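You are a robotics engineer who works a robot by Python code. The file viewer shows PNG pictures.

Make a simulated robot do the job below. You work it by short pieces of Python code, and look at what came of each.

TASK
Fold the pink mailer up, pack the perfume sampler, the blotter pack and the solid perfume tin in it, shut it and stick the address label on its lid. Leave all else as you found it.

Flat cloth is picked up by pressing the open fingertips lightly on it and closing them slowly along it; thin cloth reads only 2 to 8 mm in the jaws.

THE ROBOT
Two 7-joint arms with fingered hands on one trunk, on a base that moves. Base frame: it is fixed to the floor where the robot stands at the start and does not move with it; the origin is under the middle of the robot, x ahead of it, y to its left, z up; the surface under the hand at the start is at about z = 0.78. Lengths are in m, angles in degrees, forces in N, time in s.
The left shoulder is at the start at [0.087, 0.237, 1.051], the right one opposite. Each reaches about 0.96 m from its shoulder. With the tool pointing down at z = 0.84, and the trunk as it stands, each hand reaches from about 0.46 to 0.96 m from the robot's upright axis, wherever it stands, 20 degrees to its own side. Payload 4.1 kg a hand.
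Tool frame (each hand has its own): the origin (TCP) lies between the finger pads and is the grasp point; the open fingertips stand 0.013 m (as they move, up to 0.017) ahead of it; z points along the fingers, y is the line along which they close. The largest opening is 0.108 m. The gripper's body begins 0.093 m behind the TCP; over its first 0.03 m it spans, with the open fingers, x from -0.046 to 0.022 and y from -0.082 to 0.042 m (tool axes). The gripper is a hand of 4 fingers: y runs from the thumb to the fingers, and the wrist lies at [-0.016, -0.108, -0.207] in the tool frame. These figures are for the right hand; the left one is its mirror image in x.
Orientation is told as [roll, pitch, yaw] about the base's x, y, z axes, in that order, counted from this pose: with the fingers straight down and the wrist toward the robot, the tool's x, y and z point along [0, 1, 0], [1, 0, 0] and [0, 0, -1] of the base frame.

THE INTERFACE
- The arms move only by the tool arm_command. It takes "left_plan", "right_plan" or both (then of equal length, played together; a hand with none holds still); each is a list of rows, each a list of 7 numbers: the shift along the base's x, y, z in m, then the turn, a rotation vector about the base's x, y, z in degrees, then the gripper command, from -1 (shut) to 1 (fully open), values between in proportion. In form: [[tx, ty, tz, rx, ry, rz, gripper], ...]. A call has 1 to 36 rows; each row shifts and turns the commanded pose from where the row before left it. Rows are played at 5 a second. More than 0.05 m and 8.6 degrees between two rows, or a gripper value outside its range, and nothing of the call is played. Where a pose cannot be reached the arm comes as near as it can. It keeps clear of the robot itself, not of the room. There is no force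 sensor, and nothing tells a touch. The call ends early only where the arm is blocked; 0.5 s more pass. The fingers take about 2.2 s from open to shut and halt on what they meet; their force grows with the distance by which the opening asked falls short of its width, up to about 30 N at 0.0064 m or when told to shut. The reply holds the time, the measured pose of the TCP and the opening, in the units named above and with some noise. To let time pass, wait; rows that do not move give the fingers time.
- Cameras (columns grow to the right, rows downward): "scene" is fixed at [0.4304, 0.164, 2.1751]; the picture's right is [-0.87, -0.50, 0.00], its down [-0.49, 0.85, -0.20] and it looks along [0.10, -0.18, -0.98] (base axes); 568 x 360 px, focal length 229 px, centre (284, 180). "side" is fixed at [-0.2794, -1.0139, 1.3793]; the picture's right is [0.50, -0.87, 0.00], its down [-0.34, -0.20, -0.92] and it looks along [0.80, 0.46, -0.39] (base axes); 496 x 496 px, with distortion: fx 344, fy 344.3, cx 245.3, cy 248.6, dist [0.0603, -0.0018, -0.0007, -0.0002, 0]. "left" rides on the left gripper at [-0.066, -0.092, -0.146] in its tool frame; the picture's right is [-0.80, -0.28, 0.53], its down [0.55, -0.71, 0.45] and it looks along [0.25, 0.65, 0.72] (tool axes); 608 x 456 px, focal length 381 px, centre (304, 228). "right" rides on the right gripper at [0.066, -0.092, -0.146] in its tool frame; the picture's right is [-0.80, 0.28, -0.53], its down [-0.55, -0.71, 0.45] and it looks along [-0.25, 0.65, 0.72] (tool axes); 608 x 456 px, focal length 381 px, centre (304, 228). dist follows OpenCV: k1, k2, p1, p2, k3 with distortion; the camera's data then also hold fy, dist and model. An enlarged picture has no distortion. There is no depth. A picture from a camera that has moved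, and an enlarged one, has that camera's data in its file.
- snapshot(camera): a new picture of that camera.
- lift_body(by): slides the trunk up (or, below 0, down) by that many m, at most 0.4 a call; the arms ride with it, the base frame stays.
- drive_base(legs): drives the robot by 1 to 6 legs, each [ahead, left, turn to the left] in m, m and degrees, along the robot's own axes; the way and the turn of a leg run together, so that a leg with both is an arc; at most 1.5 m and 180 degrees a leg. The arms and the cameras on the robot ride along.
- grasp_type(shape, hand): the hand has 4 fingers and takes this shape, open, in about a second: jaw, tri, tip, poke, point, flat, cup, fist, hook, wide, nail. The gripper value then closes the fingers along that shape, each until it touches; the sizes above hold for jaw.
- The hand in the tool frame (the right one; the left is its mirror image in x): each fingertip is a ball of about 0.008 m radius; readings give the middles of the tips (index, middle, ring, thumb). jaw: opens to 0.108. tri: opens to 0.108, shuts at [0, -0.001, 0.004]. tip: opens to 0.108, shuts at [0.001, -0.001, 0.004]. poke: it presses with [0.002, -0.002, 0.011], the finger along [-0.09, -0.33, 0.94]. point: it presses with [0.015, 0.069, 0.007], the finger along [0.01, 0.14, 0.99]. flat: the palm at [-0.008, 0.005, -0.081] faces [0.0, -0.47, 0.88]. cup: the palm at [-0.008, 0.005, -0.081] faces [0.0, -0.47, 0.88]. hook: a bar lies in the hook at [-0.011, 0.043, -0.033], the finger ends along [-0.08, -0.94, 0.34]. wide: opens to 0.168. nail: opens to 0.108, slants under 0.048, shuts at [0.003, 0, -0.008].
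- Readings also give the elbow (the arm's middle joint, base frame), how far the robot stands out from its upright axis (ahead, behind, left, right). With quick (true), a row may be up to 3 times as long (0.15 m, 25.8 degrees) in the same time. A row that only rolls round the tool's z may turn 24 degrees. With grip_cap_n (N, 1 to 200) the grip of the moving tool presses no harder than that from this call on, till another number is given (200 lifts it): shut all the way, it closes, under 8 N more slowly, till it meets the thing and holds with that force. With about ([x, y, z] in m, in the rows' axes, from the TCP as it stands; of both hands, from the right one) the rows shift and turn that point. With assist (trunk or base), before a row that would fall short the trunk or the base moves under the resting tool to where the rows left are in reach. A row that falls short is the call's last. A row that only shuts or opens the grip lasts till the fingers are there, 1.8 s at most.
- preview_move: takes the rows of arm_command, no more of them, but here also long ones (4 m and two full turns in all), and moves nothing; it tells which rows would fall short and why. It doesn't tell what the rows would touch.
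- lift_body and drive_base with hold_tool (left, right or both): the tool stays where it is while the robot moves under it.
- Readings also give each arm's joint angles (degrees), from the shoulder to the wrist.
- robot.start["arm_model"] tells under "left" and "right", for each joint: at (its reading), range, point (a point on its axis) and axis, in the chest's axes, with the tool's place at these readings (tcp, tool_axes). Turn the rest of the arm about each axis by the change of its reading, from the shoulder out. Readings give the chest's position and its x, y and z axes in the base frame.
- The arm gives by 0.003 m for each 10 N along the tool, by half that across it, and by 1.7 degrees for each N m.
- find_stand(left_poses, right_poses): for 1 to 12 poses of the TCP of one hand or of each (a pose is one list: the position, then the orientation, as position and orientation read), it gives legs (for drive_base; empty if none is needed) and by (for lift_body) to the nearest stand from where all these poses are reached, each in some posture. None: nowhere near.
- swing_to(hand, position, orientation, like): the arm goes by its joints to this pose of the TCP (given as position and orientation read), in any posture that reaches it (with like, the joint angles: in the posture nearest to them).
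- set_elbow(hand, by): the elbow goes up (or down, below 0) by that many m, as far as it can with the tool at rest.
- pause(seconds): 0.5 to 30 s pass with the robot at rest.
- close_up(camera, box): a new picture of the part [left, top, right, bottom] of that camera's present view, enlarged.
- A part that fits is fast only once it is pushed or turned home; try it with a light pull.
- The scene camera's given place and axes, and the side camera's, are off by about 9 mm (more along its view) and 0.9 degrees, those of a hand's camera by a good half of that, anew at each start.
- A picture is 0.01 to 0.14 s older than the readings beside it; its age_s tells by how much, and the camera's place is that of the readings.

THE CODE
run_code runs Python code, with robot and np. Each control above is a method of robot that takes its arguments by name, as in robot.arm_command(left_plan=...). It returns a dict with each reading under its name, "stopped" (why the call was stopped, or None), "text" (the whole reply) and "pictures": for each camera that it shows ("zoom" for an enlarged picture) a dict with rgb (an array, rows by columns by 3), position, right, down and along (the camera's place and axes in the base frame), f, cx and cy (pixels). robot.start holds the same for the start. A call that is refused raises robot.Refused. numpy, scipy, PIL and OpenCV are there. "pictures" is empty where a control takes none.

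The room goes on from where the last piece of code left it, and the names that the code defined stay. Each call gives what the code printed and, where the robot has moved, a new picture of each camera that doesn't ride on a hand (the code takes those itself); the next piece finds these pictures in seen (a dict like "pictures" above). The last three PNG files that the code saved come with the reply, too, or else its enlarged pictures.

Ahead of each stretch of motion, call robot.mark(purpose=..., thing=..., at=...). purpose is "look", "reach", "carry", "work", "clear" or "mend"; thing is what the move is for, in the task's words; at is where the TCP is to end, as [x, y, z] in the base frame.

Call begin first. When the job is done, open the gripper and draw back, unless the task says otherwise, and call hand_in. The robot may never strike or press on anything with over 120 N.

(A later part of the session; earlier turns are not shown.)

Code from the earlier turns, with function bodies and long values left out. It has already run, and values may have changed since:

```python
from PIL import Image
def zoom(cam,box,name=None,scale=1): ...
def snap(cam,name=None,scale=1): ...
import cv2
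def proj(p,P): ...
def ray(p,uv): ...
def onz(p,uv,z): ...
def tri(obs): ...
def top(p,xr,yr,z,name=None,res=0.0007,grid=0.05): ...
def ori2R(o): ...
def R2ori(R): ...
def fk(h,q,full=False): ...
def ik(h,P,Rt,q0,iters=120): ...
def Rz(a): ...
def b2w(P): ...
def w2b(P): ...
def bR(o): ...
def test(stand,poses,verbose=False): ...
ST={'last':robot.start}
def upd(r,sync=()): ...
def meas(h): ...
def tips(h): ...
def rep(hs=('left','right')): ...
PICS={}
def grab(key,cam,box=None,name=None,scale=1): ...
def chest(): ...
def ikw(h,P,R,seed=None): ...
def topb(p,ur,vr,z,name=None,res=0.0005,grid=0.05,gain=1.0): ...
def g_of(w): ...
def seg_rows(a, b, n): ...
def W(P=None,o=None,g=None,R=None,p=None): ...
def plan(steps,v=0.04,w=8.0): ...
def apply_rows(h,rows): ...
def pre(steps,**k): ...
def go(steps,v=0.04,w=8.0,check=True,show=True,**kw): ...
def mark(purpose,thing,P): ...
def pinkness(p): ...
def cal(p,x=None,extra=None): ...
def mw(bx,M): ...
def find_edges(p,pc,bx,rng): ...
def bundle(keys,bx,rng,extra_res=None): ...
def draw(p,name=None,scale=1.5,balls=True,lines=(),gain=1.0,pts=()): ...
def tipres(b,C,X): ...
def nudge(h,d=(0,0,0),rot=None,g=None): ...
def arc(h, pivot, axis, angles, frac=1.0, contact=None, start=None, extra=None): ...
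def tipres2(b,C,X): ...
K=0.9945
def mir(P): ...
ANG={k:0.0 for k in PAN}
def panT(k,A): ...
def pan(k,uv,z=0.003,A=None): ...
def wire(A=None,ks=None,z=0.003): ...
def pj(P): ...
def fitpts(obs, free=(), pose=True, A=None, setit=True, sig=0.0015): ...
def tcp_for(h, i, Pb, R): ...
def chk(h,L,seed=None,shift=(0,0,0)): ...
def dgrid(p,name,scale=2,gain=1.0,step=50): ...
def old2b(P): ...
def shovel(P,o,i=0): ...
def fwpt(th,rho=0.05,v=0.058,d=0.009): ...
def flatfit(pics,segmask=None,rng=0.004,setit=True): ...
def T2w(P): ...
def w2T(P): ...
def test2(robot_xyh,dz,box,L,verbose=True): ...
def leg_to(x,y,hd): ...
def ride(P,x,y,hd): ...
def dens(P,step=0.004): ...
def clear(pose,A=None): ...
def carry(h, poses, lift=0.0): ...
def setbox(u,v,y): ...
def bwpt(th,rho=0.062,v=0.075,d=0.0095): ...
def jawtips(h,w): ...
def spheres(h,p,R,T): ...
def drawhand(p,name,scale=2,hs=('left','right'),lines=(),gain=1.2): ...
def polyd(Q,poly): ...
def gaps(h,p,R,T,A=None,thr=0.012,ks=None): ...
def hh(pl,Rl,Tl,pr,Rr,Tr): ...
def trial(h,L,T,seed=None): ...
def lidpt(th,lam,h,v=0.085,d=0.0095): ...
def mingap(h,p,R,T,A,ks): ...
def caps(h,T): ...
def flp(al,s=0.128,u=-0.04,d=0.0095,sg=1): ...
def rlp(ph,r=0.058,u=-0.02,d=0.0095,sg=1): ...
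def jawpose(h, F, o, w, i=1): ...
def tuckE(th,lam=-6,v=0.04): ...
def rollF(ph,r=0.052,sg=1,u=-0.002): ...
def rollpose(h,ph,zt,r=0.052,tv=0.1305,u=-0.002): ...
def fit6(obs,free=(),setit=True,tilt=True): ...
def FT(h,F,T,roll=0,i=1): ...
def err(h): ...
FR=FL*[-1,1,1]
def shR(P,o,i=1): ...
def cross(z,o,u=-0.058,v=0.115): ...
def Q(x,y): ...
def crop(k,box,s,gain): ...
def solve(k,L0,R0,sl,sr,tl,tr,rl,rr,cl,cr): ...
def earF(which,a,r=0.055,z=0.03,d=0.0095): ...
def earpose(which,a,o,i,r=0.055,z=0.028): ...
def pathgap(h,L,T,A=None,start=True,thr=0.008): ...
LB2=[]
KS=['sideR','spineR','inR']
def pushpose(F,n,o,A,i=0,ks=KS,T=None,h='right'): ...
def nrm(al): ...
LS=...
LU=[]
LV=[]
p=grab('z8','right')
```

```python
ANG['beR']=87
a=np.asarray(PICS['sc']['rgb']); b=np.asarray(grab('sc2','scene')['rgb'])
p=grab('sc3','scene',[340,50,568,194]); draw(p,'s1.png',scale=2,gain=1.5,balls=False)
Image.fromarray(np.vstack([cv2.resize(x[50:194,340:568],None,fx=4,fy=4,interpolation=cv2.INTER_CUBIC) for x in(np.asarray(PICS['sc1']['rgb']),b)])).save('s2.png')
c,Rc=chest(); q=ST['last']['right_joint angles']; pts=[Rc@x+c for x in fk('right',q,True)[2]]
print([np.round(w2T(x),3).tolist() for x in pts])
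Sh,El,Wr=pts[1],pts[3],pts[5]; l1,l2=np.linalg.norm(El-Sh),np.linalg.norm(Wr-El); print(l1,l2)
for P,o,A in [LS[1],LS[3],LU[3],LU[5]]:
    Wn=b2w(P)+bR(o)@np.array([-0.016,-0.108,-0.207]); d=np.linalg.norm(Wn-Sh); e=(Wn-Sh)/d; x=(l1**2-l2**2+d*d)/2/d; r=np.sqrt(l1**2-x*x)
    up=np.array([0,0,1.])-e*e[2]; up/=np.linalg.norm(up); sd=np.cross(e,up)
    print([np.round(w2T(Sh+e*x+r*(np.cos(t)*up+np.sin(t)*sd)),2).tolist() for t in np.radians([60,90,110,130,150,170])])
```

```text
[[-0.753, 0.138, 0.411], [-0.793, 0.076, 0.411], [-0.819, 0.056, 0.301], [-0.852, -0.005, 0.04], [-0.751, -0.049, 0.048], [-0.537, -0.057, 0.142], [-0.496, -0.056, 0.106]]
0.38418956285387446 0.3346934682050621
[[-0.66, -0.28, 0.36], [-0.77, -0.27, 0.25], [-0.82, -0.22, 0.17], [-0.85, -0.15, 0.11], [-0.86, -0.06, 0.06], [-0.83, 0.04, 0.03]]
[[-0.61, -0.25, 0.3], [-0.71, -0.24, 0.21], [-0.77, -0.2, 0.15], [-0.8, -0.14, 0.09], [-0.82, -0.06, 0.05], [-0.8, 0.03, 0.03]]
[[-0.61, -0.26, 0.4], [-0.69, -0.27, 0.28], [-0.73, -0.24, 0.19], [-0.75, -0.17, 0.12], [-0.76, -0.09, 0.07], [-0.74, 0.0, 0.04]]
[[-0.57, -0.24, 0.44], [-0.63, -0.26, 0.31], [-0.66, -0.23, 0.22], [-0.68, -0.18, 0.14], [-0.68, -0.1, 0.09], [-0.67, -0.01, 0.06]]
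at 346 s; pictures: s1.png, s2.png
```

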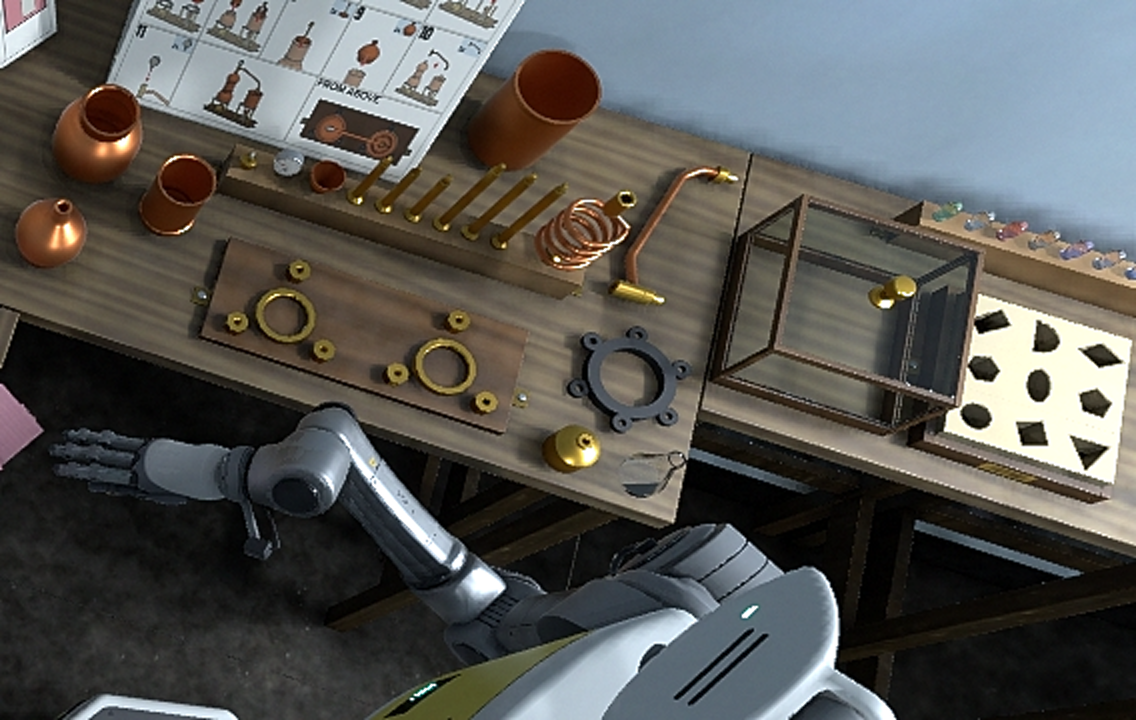

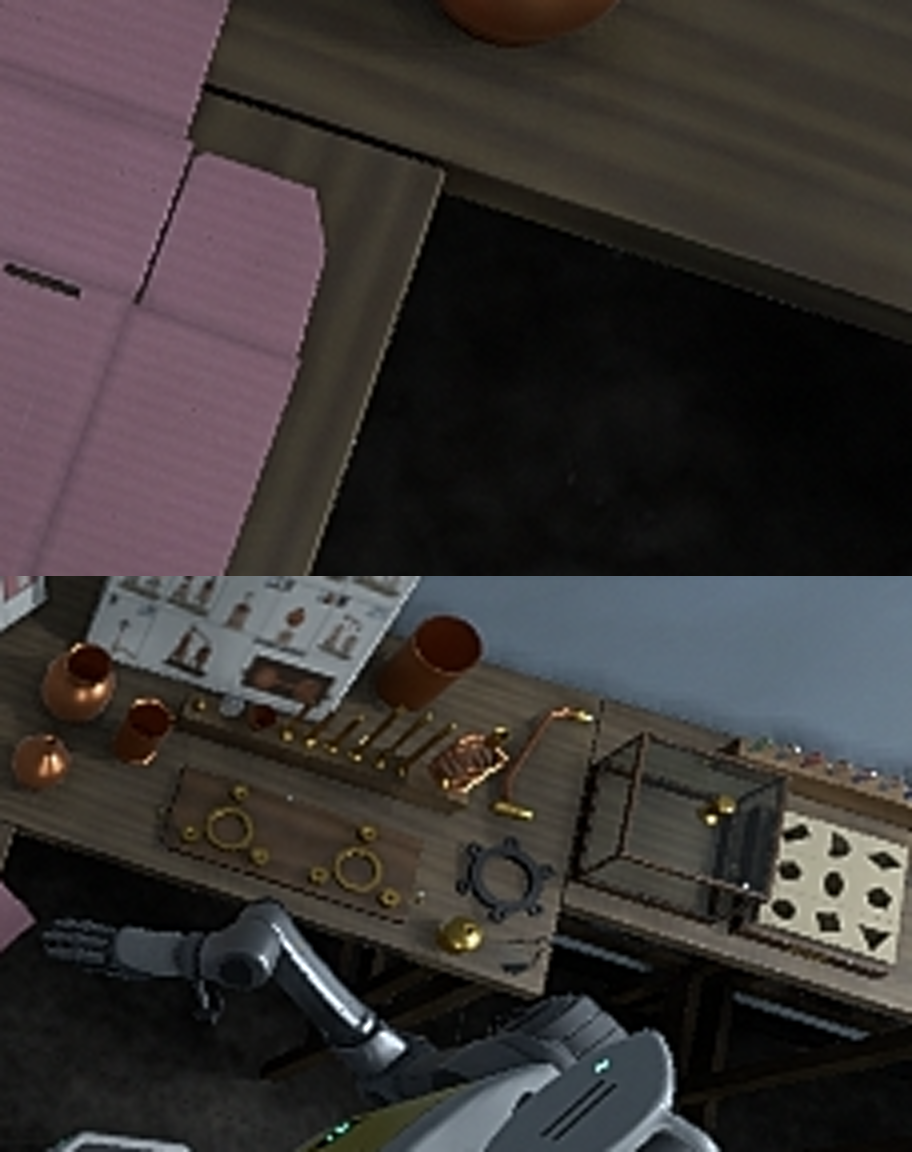

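```python
LU=[]
for al,s,o in ((0,0.11,[0,-22,27]),(15,0.112,[0,-22,30]),(35,0.112,[0,-22,36]),(55,0.11,[0,-21,44]),(75,0.104,[0,-20,52]),(91,0.099,[0,-18,58])):
    A={'sideR':al,'beR':90,'feR':90}; LU.append((pushpose(flp(al,s,-0.04 if al>10 else -0.048,sg=-1),nrm(al),o,A),o,A))
LV=[]
for ph,r,o in ((25,0.023,[0,-12,64]),(50,0.024,[0,-4,70]),(72,0.026,[0,4,74]),(92,0.028,[0,10,76])):
    A={'sideR':91,'spineR':ph,'beR':90,'feR':90}; LV.append((pushpose(rlp(ph+1,r,-0.008,sg=-1),nrm(91+ph),o,A,i=1),o,A))
trial('right',LS[2:]+LU+LV,FR)
print([np.round(P+FR[:3]@ori2R(o).T,3).tolist() for P,o,A in LU[2:]+LV])
pre([{'right':W(P,o)} for P,o,A in LS[2:]+LU+LV],v=0.03,w=6)
```

```text
[-0.182 -0.287 -0.086] [  0 -22  25] q [ -15   -7    4  108 -144   48  129] mg 15 el [-0.67 -0.37  0.04] {}
[-0.122 -0.275 -0.086] [  0 -22  25] q [  -6   -8    5  100 -147   48  132] mg 15 el [-0.61 -0.37  0.03] {'inR': 'f1 4'}
[-0.118 -0.28  -0.082] [  0 -22  27] q [  -4   -6    5  100 -145   49  131] mg 17 el [-0.6  -0.38  0.03] {'inR': 'f1 0', 'TABLE': 'f1 17'}
[-0.107 -0.288 -0.05 ] [  0 -22  30] q [  -1   -3    6  102 -144   55  134] mg 20 el [-0.58 -0.4   0.03] {'inR': 'f0 -0', 'TABLE': 'f1 14'}
[-0.101 -0.279 -0.003] [  0 -22  36] q [   4    1    4  106 -141   63  138] mg 22 el [-0.55 -0.43  0.03] {'inR': 'f0 0'}
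[-0.093 -0.259  0.03 ] [  0 -21  44] q [  10    7    1  104 -136   68  140] mg 27 el [-0.5  -0.46  0.04] {'inR': 'f0 -0'}
[-0.084 -0.232  0.045] [  0 -20  52] q [  17   11   -5  100 -130   69  141] mg 30 el [-0.46 -0.48  0.06] {'inR': 'f0 0'}
[-0.076 -0.209  0.049] [  0 -18  58] q [  22   15  -11   95 -126   68  142] mg 30 el [-0.42 -0.5   0.08] {'spineR': 'f0 11', 'inR': 'f0 -0'}
[-0.065 -0.208  0.056] [  0 -12  64] q [  32   23  -21   89 -118   68  144] mg 27 el [-0.37 -0.54  0.13] {'spineR': 'f0 8', 'inR': 'f1 -0'}
[-0.056 -0.208  0.068] [ 0 -4 70] q [  44   31  -36   83 -108   66  147] mg 25 el [-0.31 -0.56  0.2 ] {'spineR': 'f1 8', 'inR': 'f1 -0'}
[-0.05  -0.205  0.079] [ 0  4 74] q [ 58  36 -55  78 -97  63 149] mg 23 el [-0.26 -0.56  0.28] {'sideR': 'f2 8', 'spineR': 'f2 7', 'inR': 'f1 -0'}
[-0.046 -0.201  0.083] [ 0 10 76] q [ 72  37 -75  74 -85  56 149] mg 22 el [-0.23 -0.55  0.35] {'sideR': 'f2 3', 'spineR': 'f2 1', 'inR': 'f1 0'}
[[[-0.04, -0.219, 0.055], [-0.016, -0.231, 0.058], [-0.011, -0.259, 0.053]], [[-0.04, -0.19, 0.086], [-0.014, -0.199, 0.089], [-0.006, -0.226, 0.084]], [[-0.04, -0.155, 0.1], [-0.013, -0.16, 0.102], [-0.001, -0.186, 0.098]], [[-0.04, -0.127, 0.101], [-0.013, -0.129, 0.103], [0.002, -0.153, 0.099]], [[-0.035, -0.118, 0.098], [-0.008, -0.117, 0.099], [0.009, -0.14, 0.096]], [[-0.035, -0.111, 0.097], [-0.008, -0.107, 0.096], [0.011, -0.128, 0.095]], [[-0.034, -0.103, 0.094], [-0.008, -0.098, 0.091], [0.013, -0.118, 0.092]], [[-0.034, -0.098, 0.087], [-0.008, -0.092, 0.083], [0.014, -0.111, 0.085]]]
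25 rows; every row is in reach
at 346 s; pictures: scene, side
```

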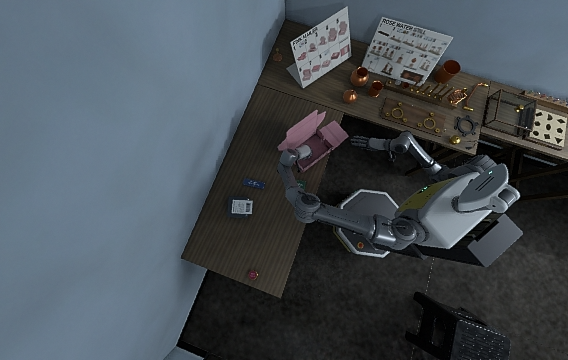

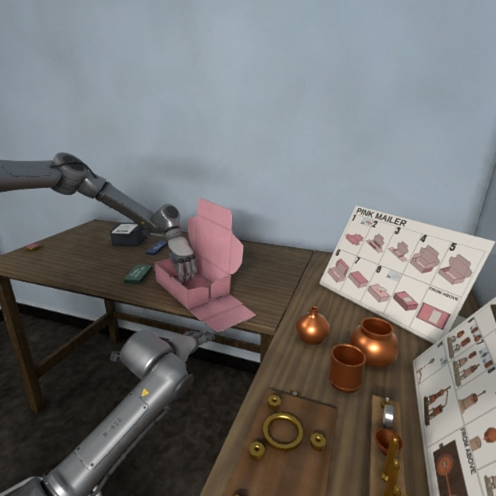

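```python
mark('reach','pink mailer',LS[3][0])
go([{'right':W(P,o)} for P,o,A in LS[2:]],v=0.03,w=6,show=False)
mark('work','pink mailer',LU[4][0])
go([{'right':W(P,o)} for P,o,A in LU[1:5]],v=0.02,w=5)
print(err('left'),w2T(ST['last']['right_elbow']))
A={**ANG,'sideR':75}
p=grab('aa1','side',[160,235,260,335]); draw(p,'s1.png',scale=2,gain=1.2,balls=True,lines=wire(A,['sideR','inR','front']))
p=grab('aa2','scene',[295,115,355,160]); draw(p,'s2.png',scale=2,gain=1.6,balls=True,lines=wire(A,['sideR','inR']))
p=grab('aa3','right'); draw(p,'s3.png',scale=1.6,gain=1.3,balls=True,lines=wire(A,['sideR','inR','front']))
```

```text
t 349.9 stopped None
right box [-0.0835 -0.232   0.0438] ori [ -0.1 -19.8  51.8] err mm [ 0.  -0.1 -0.8] w 0.1035 q [  18.   16.   -9.  100. -129.   65.  146.] elbow [-0.45 -0.51  0.07]
[ 0.9754 -0.2156  8.3   ] [-0.7074 -0.0833  0.0676]
at 350 s; pictures: scene, side, s1.png, s2.png, s3.png
```

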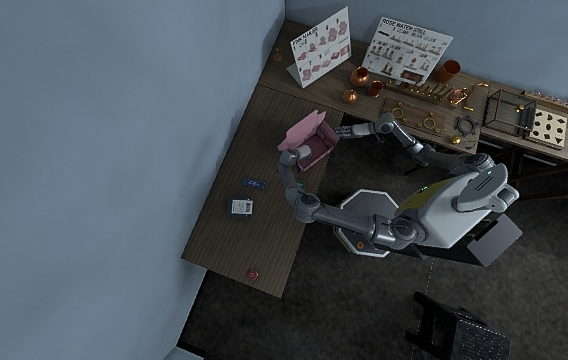

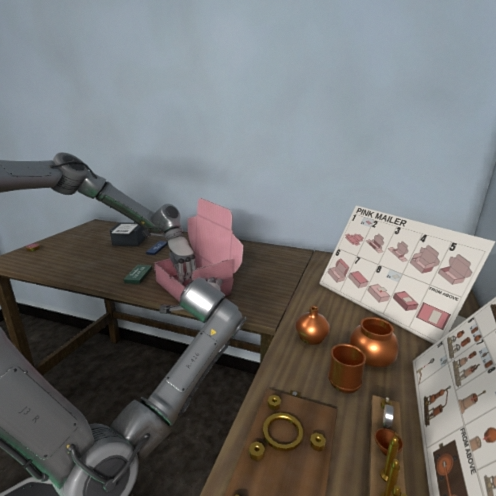

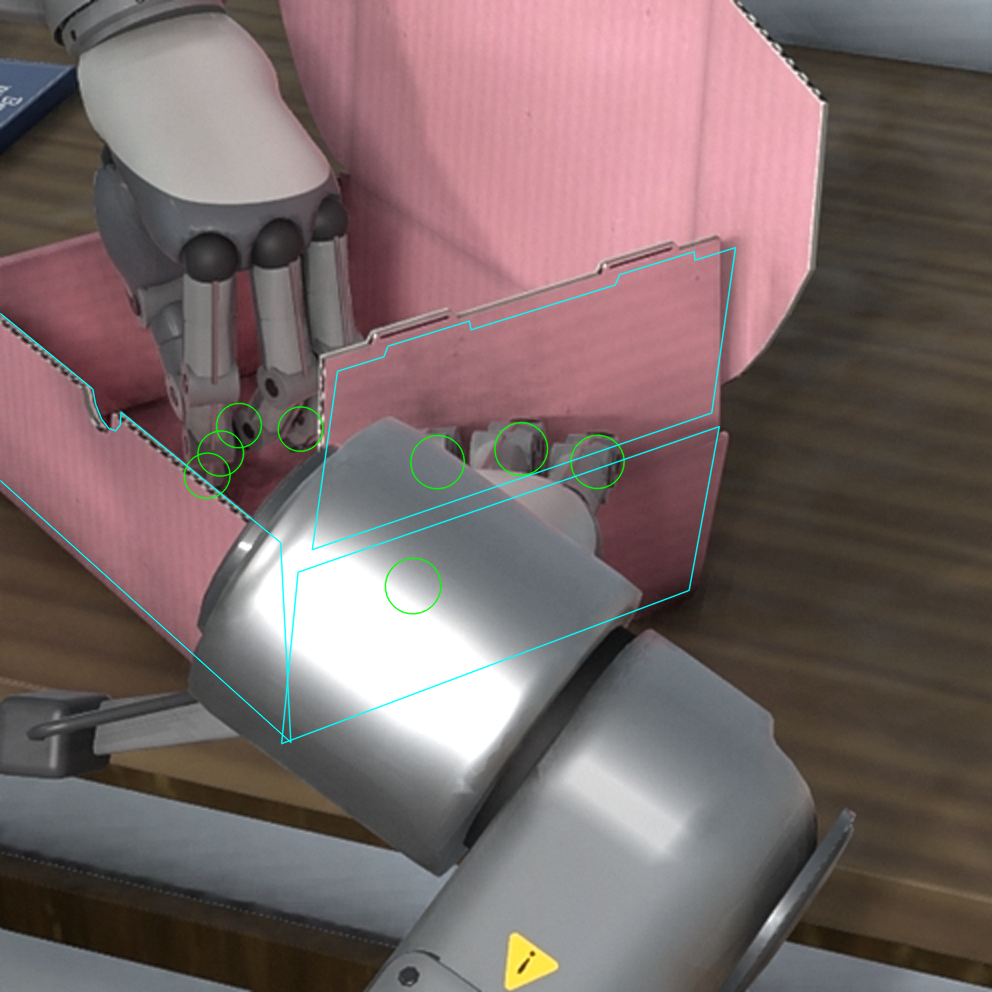

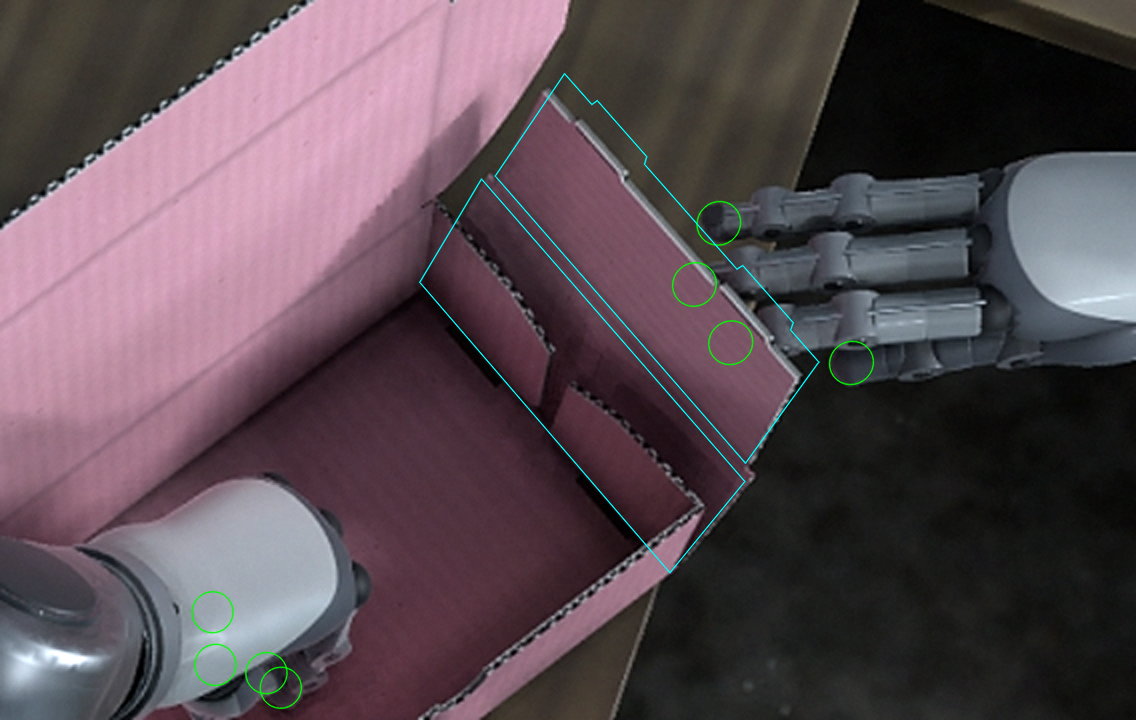

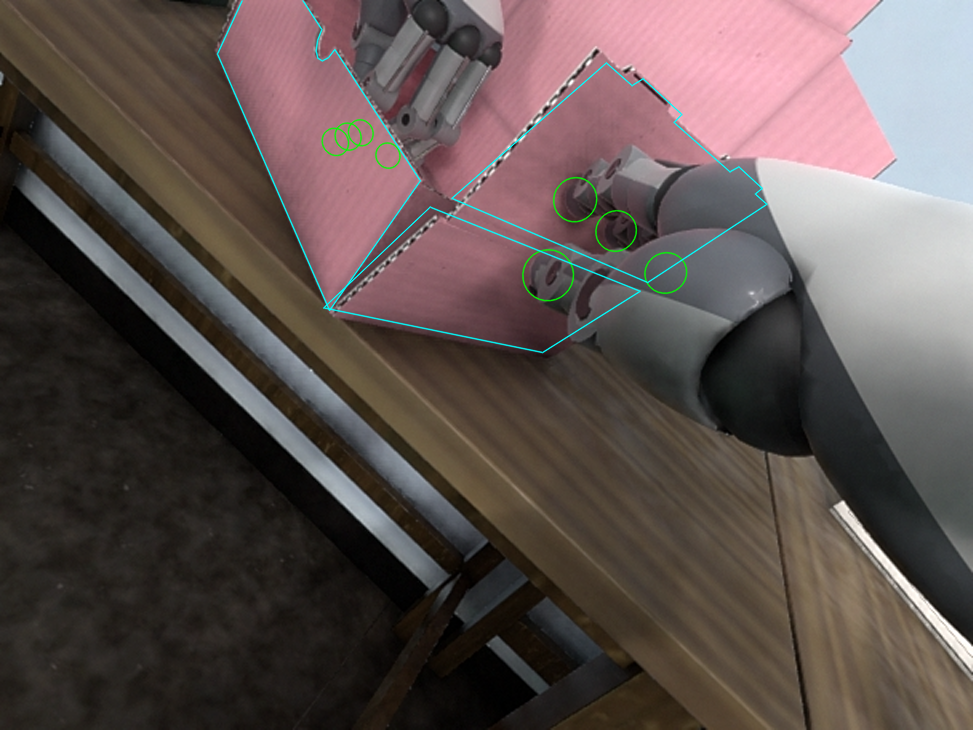

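```python
mark('work','pink mailer',LV[1][0])
go([{'right':W(P,o)} for P,o,A in LU[5:]+LV[:2]],v=0.012,w=4)
print(err('left'),w2T(ST['last']['right_elbow']),[w2b(t) for t in tips('right')])
A={**ANG,'sideR':91,'spineR':50}
p=grab('aa4','side',[160,235,260,335]); draw(p,'s1.png',scale=2,gain=1.2,balls=True,lines=wire(A,['sideR','inR','front']))
p=grab('aa6','right'); draw(p,'s2.png',scale=1.6,gain=1.3,balls=True,lines=wire(A,['sideR','inR','front']))
c=proj(cal(p),b2w([-0.076,-0.118,0.077])); print(c)
p=grab('aa7','right',[int(c[0])-50,int(c[1])-40,int(c[0])+50,int(c[1])+35]); draw(p,'s3.png',scale=1.6,gain=1.5,balls=False)
```

```text
t 352.2 stopped None
right box [-0.0566 -0.2081  0.0678] ori [-0.2 -4.6 69.7] err mm [-0.1 -0.1 -0.5] w 0.0 q [  36.   18.  -16.   86. -123.   82.  140.] elbow [-0.34 -0.5   0.13]
[ 0.9754 -0.2156  8.3   ] [-0.6068 -0.134   0.1339] [array([-0.0336, -0.1086,  0.1035]), array([-0.0062, -0.1075,  0.0986]), array([ 0.0129, -0.123 ,  0.1022]), array([-0.052 , -0.1551,  0.1021])]
[276.3631 140.5609]
at 352 s; pictures: scene, side, s1.png, s2.png, s3.png
```

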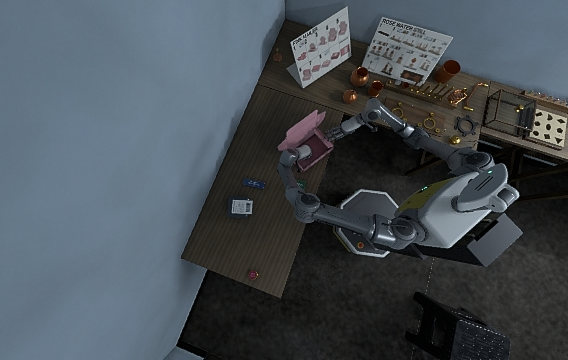

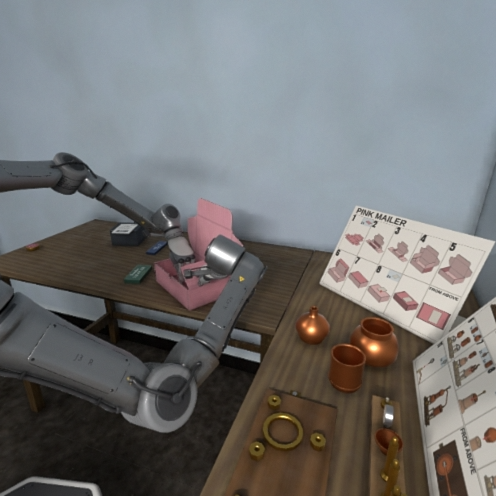

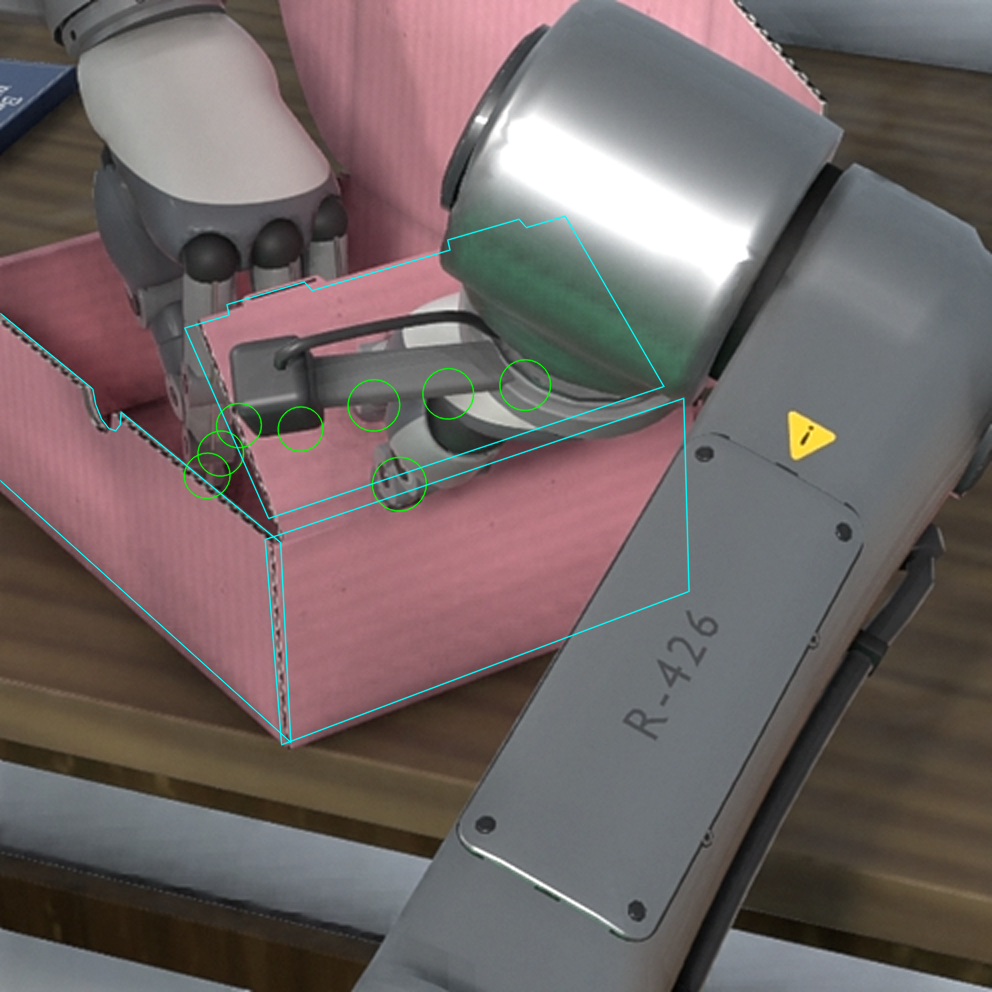

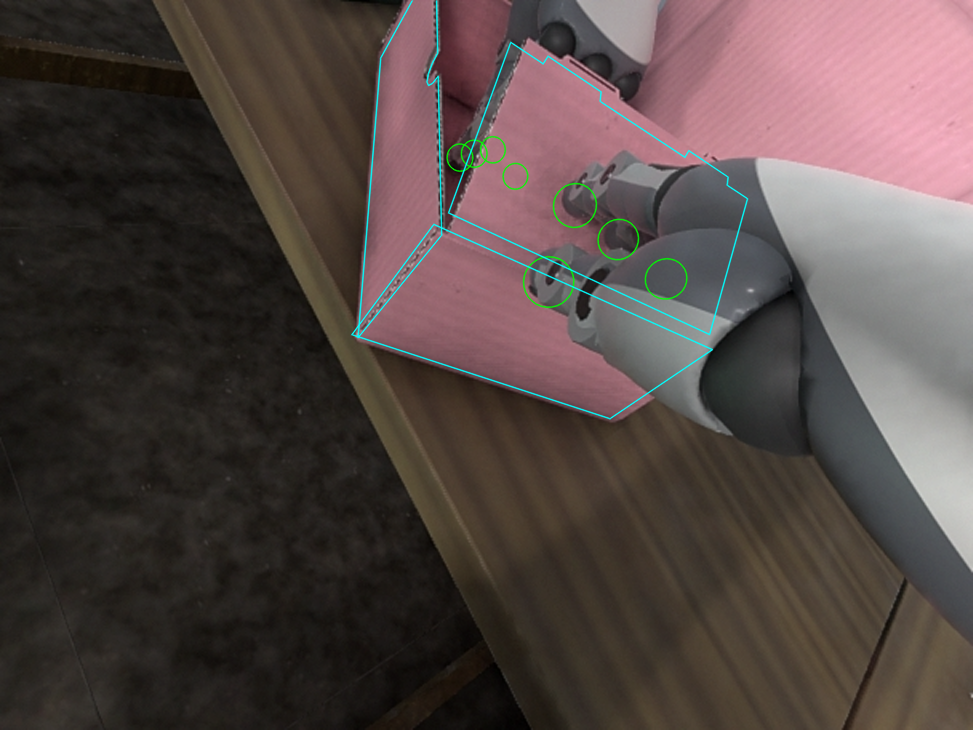

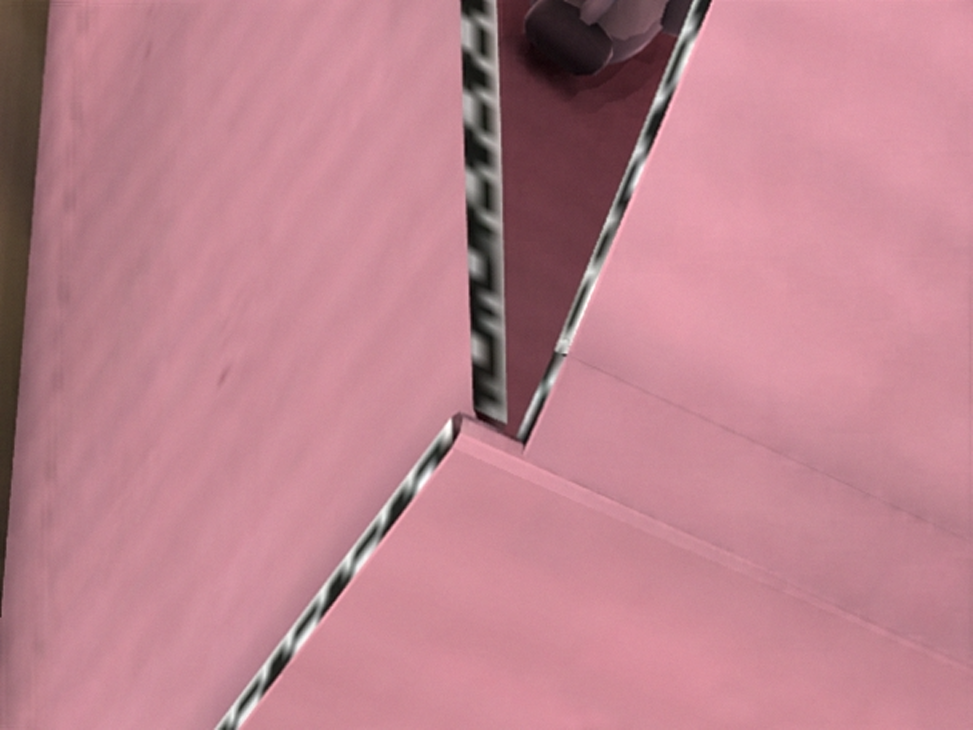

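```python
def inpt(t1,t2,r,u,d=0.0095,al=91):
    A={**ANG,'sideR':al,'spineR':t1,'inR':t2}
    a=pan('inR',(u/K,-(0.201+r/K)),0.0015-d,A)[0]; b=pan('inR',(u/K,-(0.201+r/K)),0.0015-d-0.01,A)[0]
    return a,(b-a)/0.01,A
LW=[]
for t1,t2,r,o in ((72,3,0.02,[0,6,76]),(92,4,0.023,[0,16,80]),(103,8,0.027,[0,26,84]),(105,25,0.035,[0,36,87]),(105,42,0.044,[0,46,90])):
    F,n,A=inpt(t1,t2,r,-0.004); A={k:A[k] for k in('sideR','spineR','inR')}
    LW.append((pushpose(F,n,o,A,i=1,ks=['inR']),o,A))
trial('right',LW,FR); print([np.round(P+FR@ori2R(o).T,3).tolist() for P,o,A in LW])
pre([{'right':W(P,o)} for P,o,A in LW],v=0.012,w=4)
```

```text
[-0.042 -0.203  0.083] [ 0  6 76] q [ 60  34 -55  75 -97  65 147] mg 25 el [-0.25 -0.55  0.28] {'sideR': 'f2 9', 'spineR': 'f2 6', 'inR': 'f1 -0'}
[-0.035 -0.198  0.093] [ 0 16 80] q [ 78  34 -82  69 -79  59 145] mg 27 el [-0.21 -0.51  0.38] {'sideR': 'f2 8', 'spineR': 'f2 3', 'inR': 'f1 0'}
[-0.026 -0.191  0.103] [ 0 26 84] q [ 87  28 -93  61 -72  64 141] mg 30 el [-0.2  -0.46  0.42] {'sideR': 'f2 12', 'spineR': 'f2 5', 'inR': 'f1 -0'}
[-0.02  -0.18   0.109] [ 0 36 87] q [ 90  20 -95  52 -74  73 139] mg 32 el [-0.2  -0.4   0.42] {'spineR': 'f2 11', 'inR': 'f2 0'}
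[-0.015 -0.17   0.11 ] [ 0 46 90] q [ 91  11 -96  41 -79  81 136] mg 33 el [-0.2  -0.34  0.42] {'sideR': 'th 8', 'spineR': 'th 8', 'inR': 'f2 0'}
[[[-0.03, -0.1, 0.094], [-0.004, -0.094, 0.091], [0.018, -0.113, 0.092], [-0.042, -0.144, 0.107]], [[-0.029, -0.094, 0.086], [-0.004, -0.087, 0.081], [0.019, -0.104, 0.085], [-0.038, -0.136, 0.106]], [[-0.029, -0.09, 0.079], [-0.004, -0.082, 0.071], [0.02, -0.097, 0.077], [-0.034, -0.128, 0.106]], [[-0.028, -0.085, 0.067], [-0.004, -0.077, 0.058], [0.021, -0.089, 0.066], [-0.031, -0.118, 0.101]], [[-0.028, -0.085, 0.052], [-0.004, -0.077, 0.042], [0.022, -0.087, 0.051], [-0.029, -0.111, 0.091]]]
15 rows; every row is in reach
at 352 s; pictures: scene, side
```

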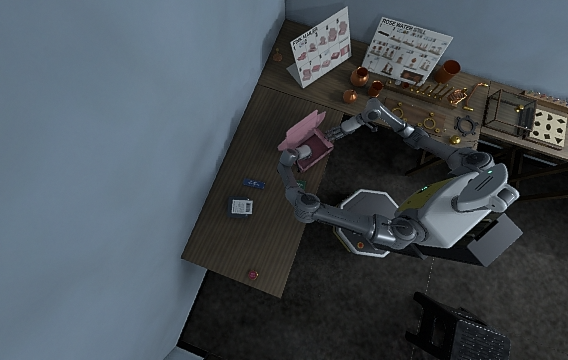

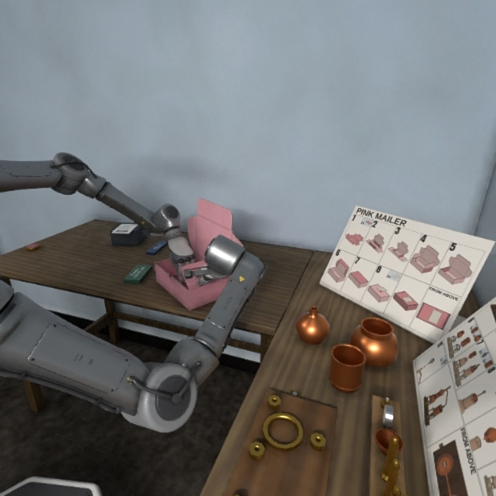

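```python
mark('work','pink mailer',LW[2][0])
go([{'right':W(P,o)} for P,o,A in LW[:3]],v=0.012,w=4)
print(err('left'),[w2b(t) for t in tips('right')])
A={**ANG,**LW[2][2]}
p=grab('ab4','side',[160,245,240,325]); draw(p,'s1.png',scale=2,gain=1.2,balls=True,lines=wire(A,['sideR','inR','front']))
p=grab('ab6','right'); draw(p,'s2.png',scale=1.6,gain=1.3,balls=True,lines=wire(A,['sideR','inR','front']))
c=proj(cal(p),b2w([-0.076,-0.118,0.077])); print(c)
p=grab('ab7','right',[int(c[0])-50,int(c[1])-45,int(c[0])+50,int(c[1])+30]); draw(p,'s3.png',scale=1.6,gain=1.5,balls=False)
```

```text
t 354.6 stopped None
right box [-0.0257 -0.1897  0.1062] ori [ 0.1 25.6 84. ] err mm [0.7 1.6 2.9] w 0.104 q [  60.   14.  -30.   64. -129.  100.  136.] elbow [-0.24 -0.43  0.25]
[ 0.9376 -0.123   8.3   ] [array([-0.0272, -0.0854,  0.0851]), array([-0.0021, -0.0767,  0.0759]), array([ 0.0211, -0.087 ,  0.0835]), array([-0.0331, -0.127 ,  0.1101])]
[265.5094 135.8704]
at 355 s; pictures: scene, side, s1.png, s2.png, s3.png
```

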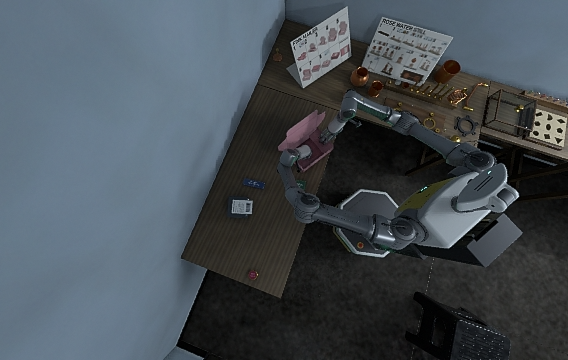

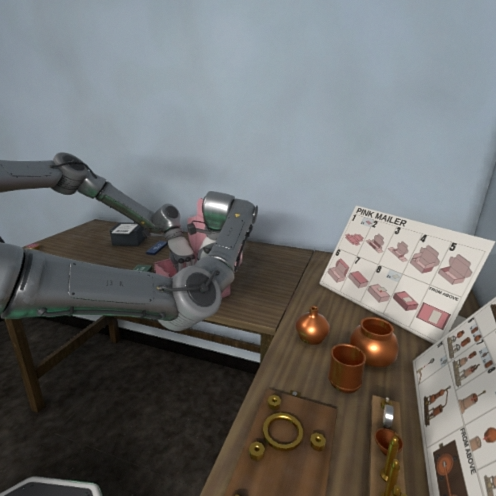

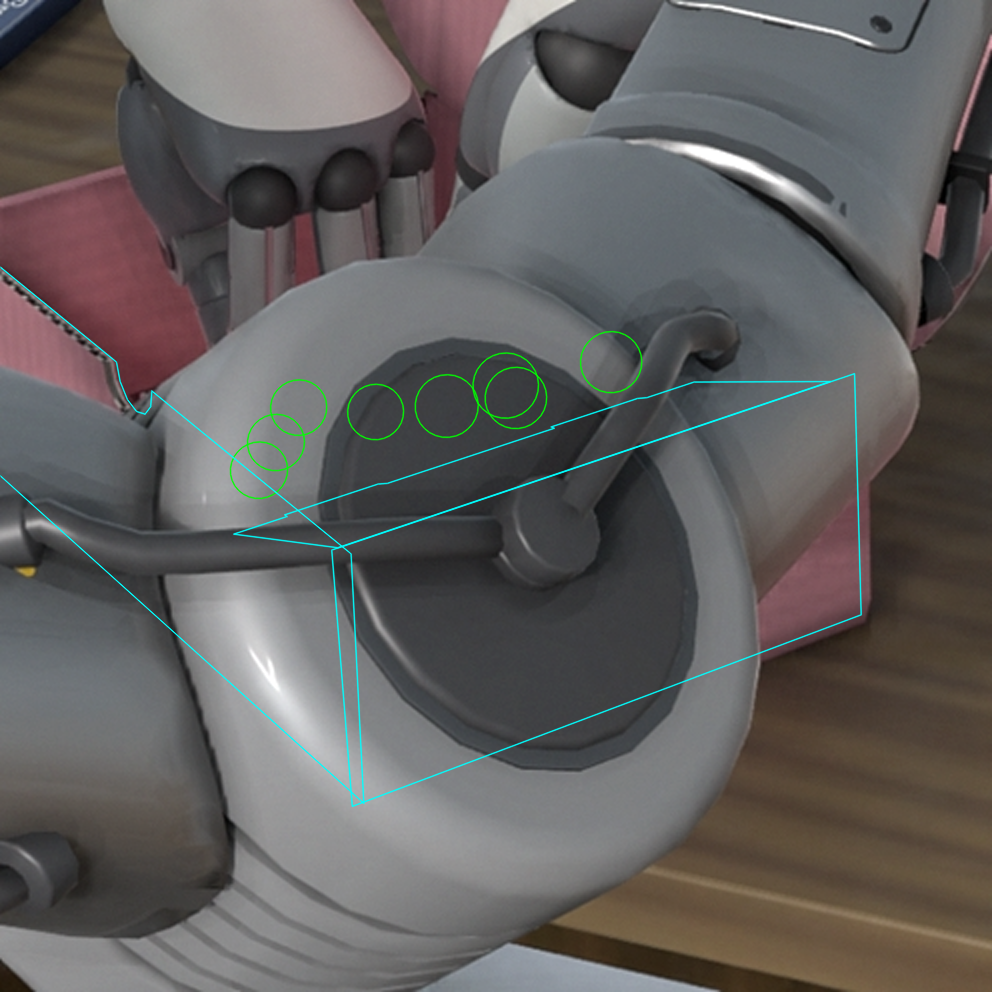

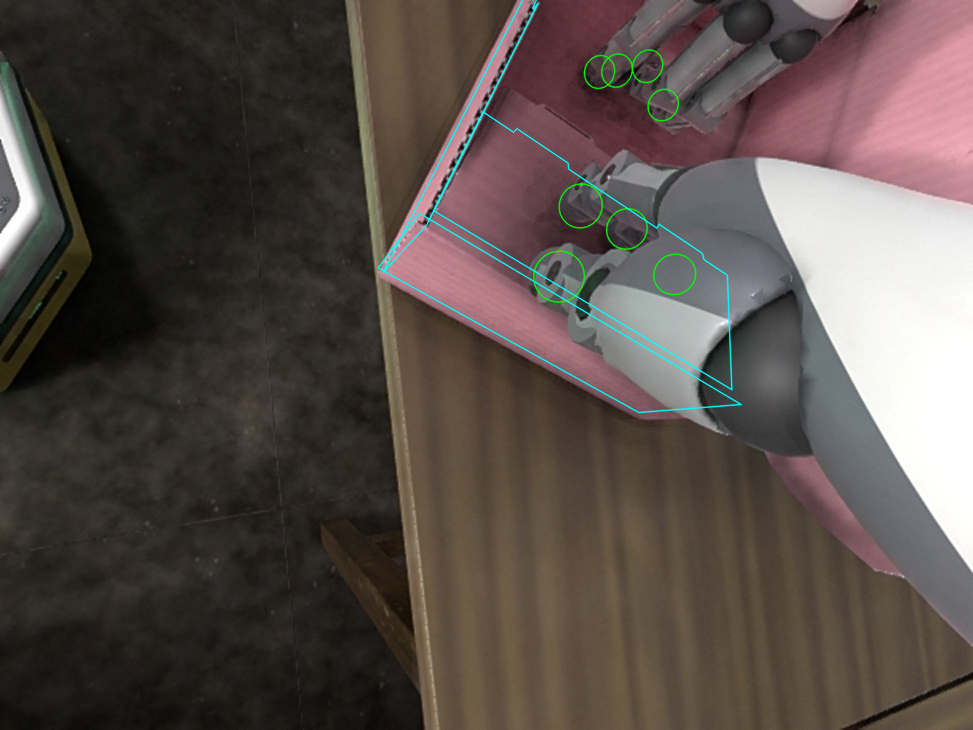

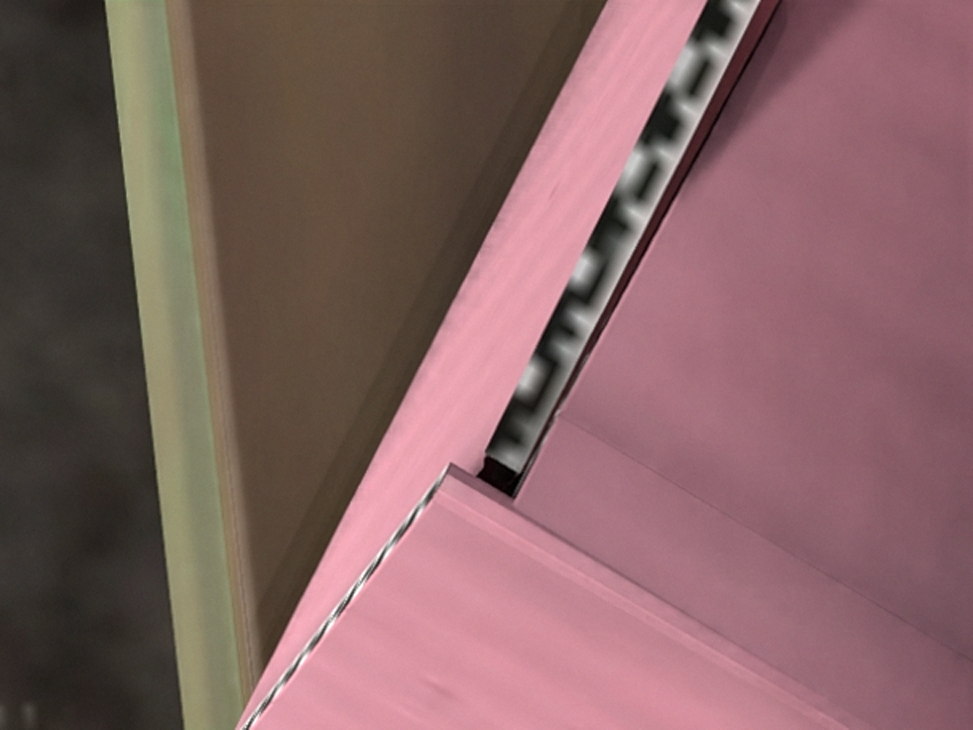

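```python
LW2=[]
for t1,t2,r,o in ((100,16,0.038,[0,32,86]),(100,30,0.046,[0,38,88]),(100,44,0.05,[0,44,90])):
    F,n,A=inpt(t1,t2,r,-0.004,al=90); A={k:A[k] for k in('sideR','spineR','inR')}
    LW2.append((pushpose(F,n,o,A,i=1,ks=['inR']),o,A))
trial('right',LW2,FR); print([np.round(P+FR@ori2R(o).T,3).tolist() for P,o,A in LW2])
if pre([{'right':W(P,o)} for P,o,A in LW2],v=0.008,w=3):
    mark('work','pink mailer',LW2[-1][0])
    go([{'right':W(P,o)} for P,o,A in LW2],v=0.008,w=3)
    print(err('left'),[w2b(t) for t in tips('right')])
    A={**ANG,**LW2[2][2]}
    p=grab('ac6','right'); draw(p,'s2.png',scale=1.6,gain=1.3,balls=True,lines=wire(A,['sideR','inR','front']))
    c=proj(cal(p),b2w([-0.076,-0.118,0.077])); print(c)
    p=grab('ac7','right',[int(c[0])-50,int(c[1])-45,int(c[0])+50,int(c[1])+30]); draw(p,'s3.png',scale=1.6,gain=1.5,balls=False)
    p=grab('ac5','left'); draw(p,'s1.png',scale=1.6,gain=1.5,balls=True,lines=wire(A,['sideR','inR','front']))
```

```text
[-0.022 -0.179  0.108] [ 0 32 86] q [ 86  22 -87  54 -80  73 141] mg 31 el [-0.2  -0.42  0.41] {'inR': 'f1 0'}
[-0.018 -0.171  0.106] [ 0 38 88] q [ 90  17 -94  47 -77  75 138] mg 34 el [-0.2  -0.38  0.42] {'inR': 'f2 -0'}
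[-0.015 -0.169  0.104] [ 0 44 90] q [ 91  12 -95  41 -79  80 135] mg 34 el [-0.2  -0.35  0.41] {'sideR': 'th 7', 'spineR': 'th 5', 'inR': 'f2 -0'}
[[[-0.028, -0.082, 0.074], [-0.004, -0.074, 0.065], [0.021, -0.087, 0.072], [-0.032, -0.117, 0.105]], [[-0.028, -0.078, 0.061], [-0.004, -0.07, 0.052], [0.021, -0.082, 0.06], [-0.03, -0.11, 0.096]], [[-0.028, -0.081, 0.05], [-0.004, -0.073, 0.04], [0.022, -0.083, 0.049], [-0.029, -0.109, 0.088]]]
9 rows; every row is in reach
t 356.9 stopped None
right box [-0.0143 -0.1687  0.1052] ori [ 0.3 43.6 90.2] err mm [ 0.6 -0.1  0.9] w 0.104 q [  74.    8.  -48.   45. -126.  100.  133.] elbow [-0.22 -0.36  0.33]
[ 0.8999 -0.0304  8.3   ] [array([-0.0269, -0.0767,  0.0532]), array([-0.0042, -0.0694,  0.0419]), array([ 0.0213, -0.0739,  0.0504]), array([-0.0283, -0.109 ,  0.0899])]
[255.7506 133.9751]
at 357 s; pictures: scene, side, s2.png, s3.png, s1.png
```

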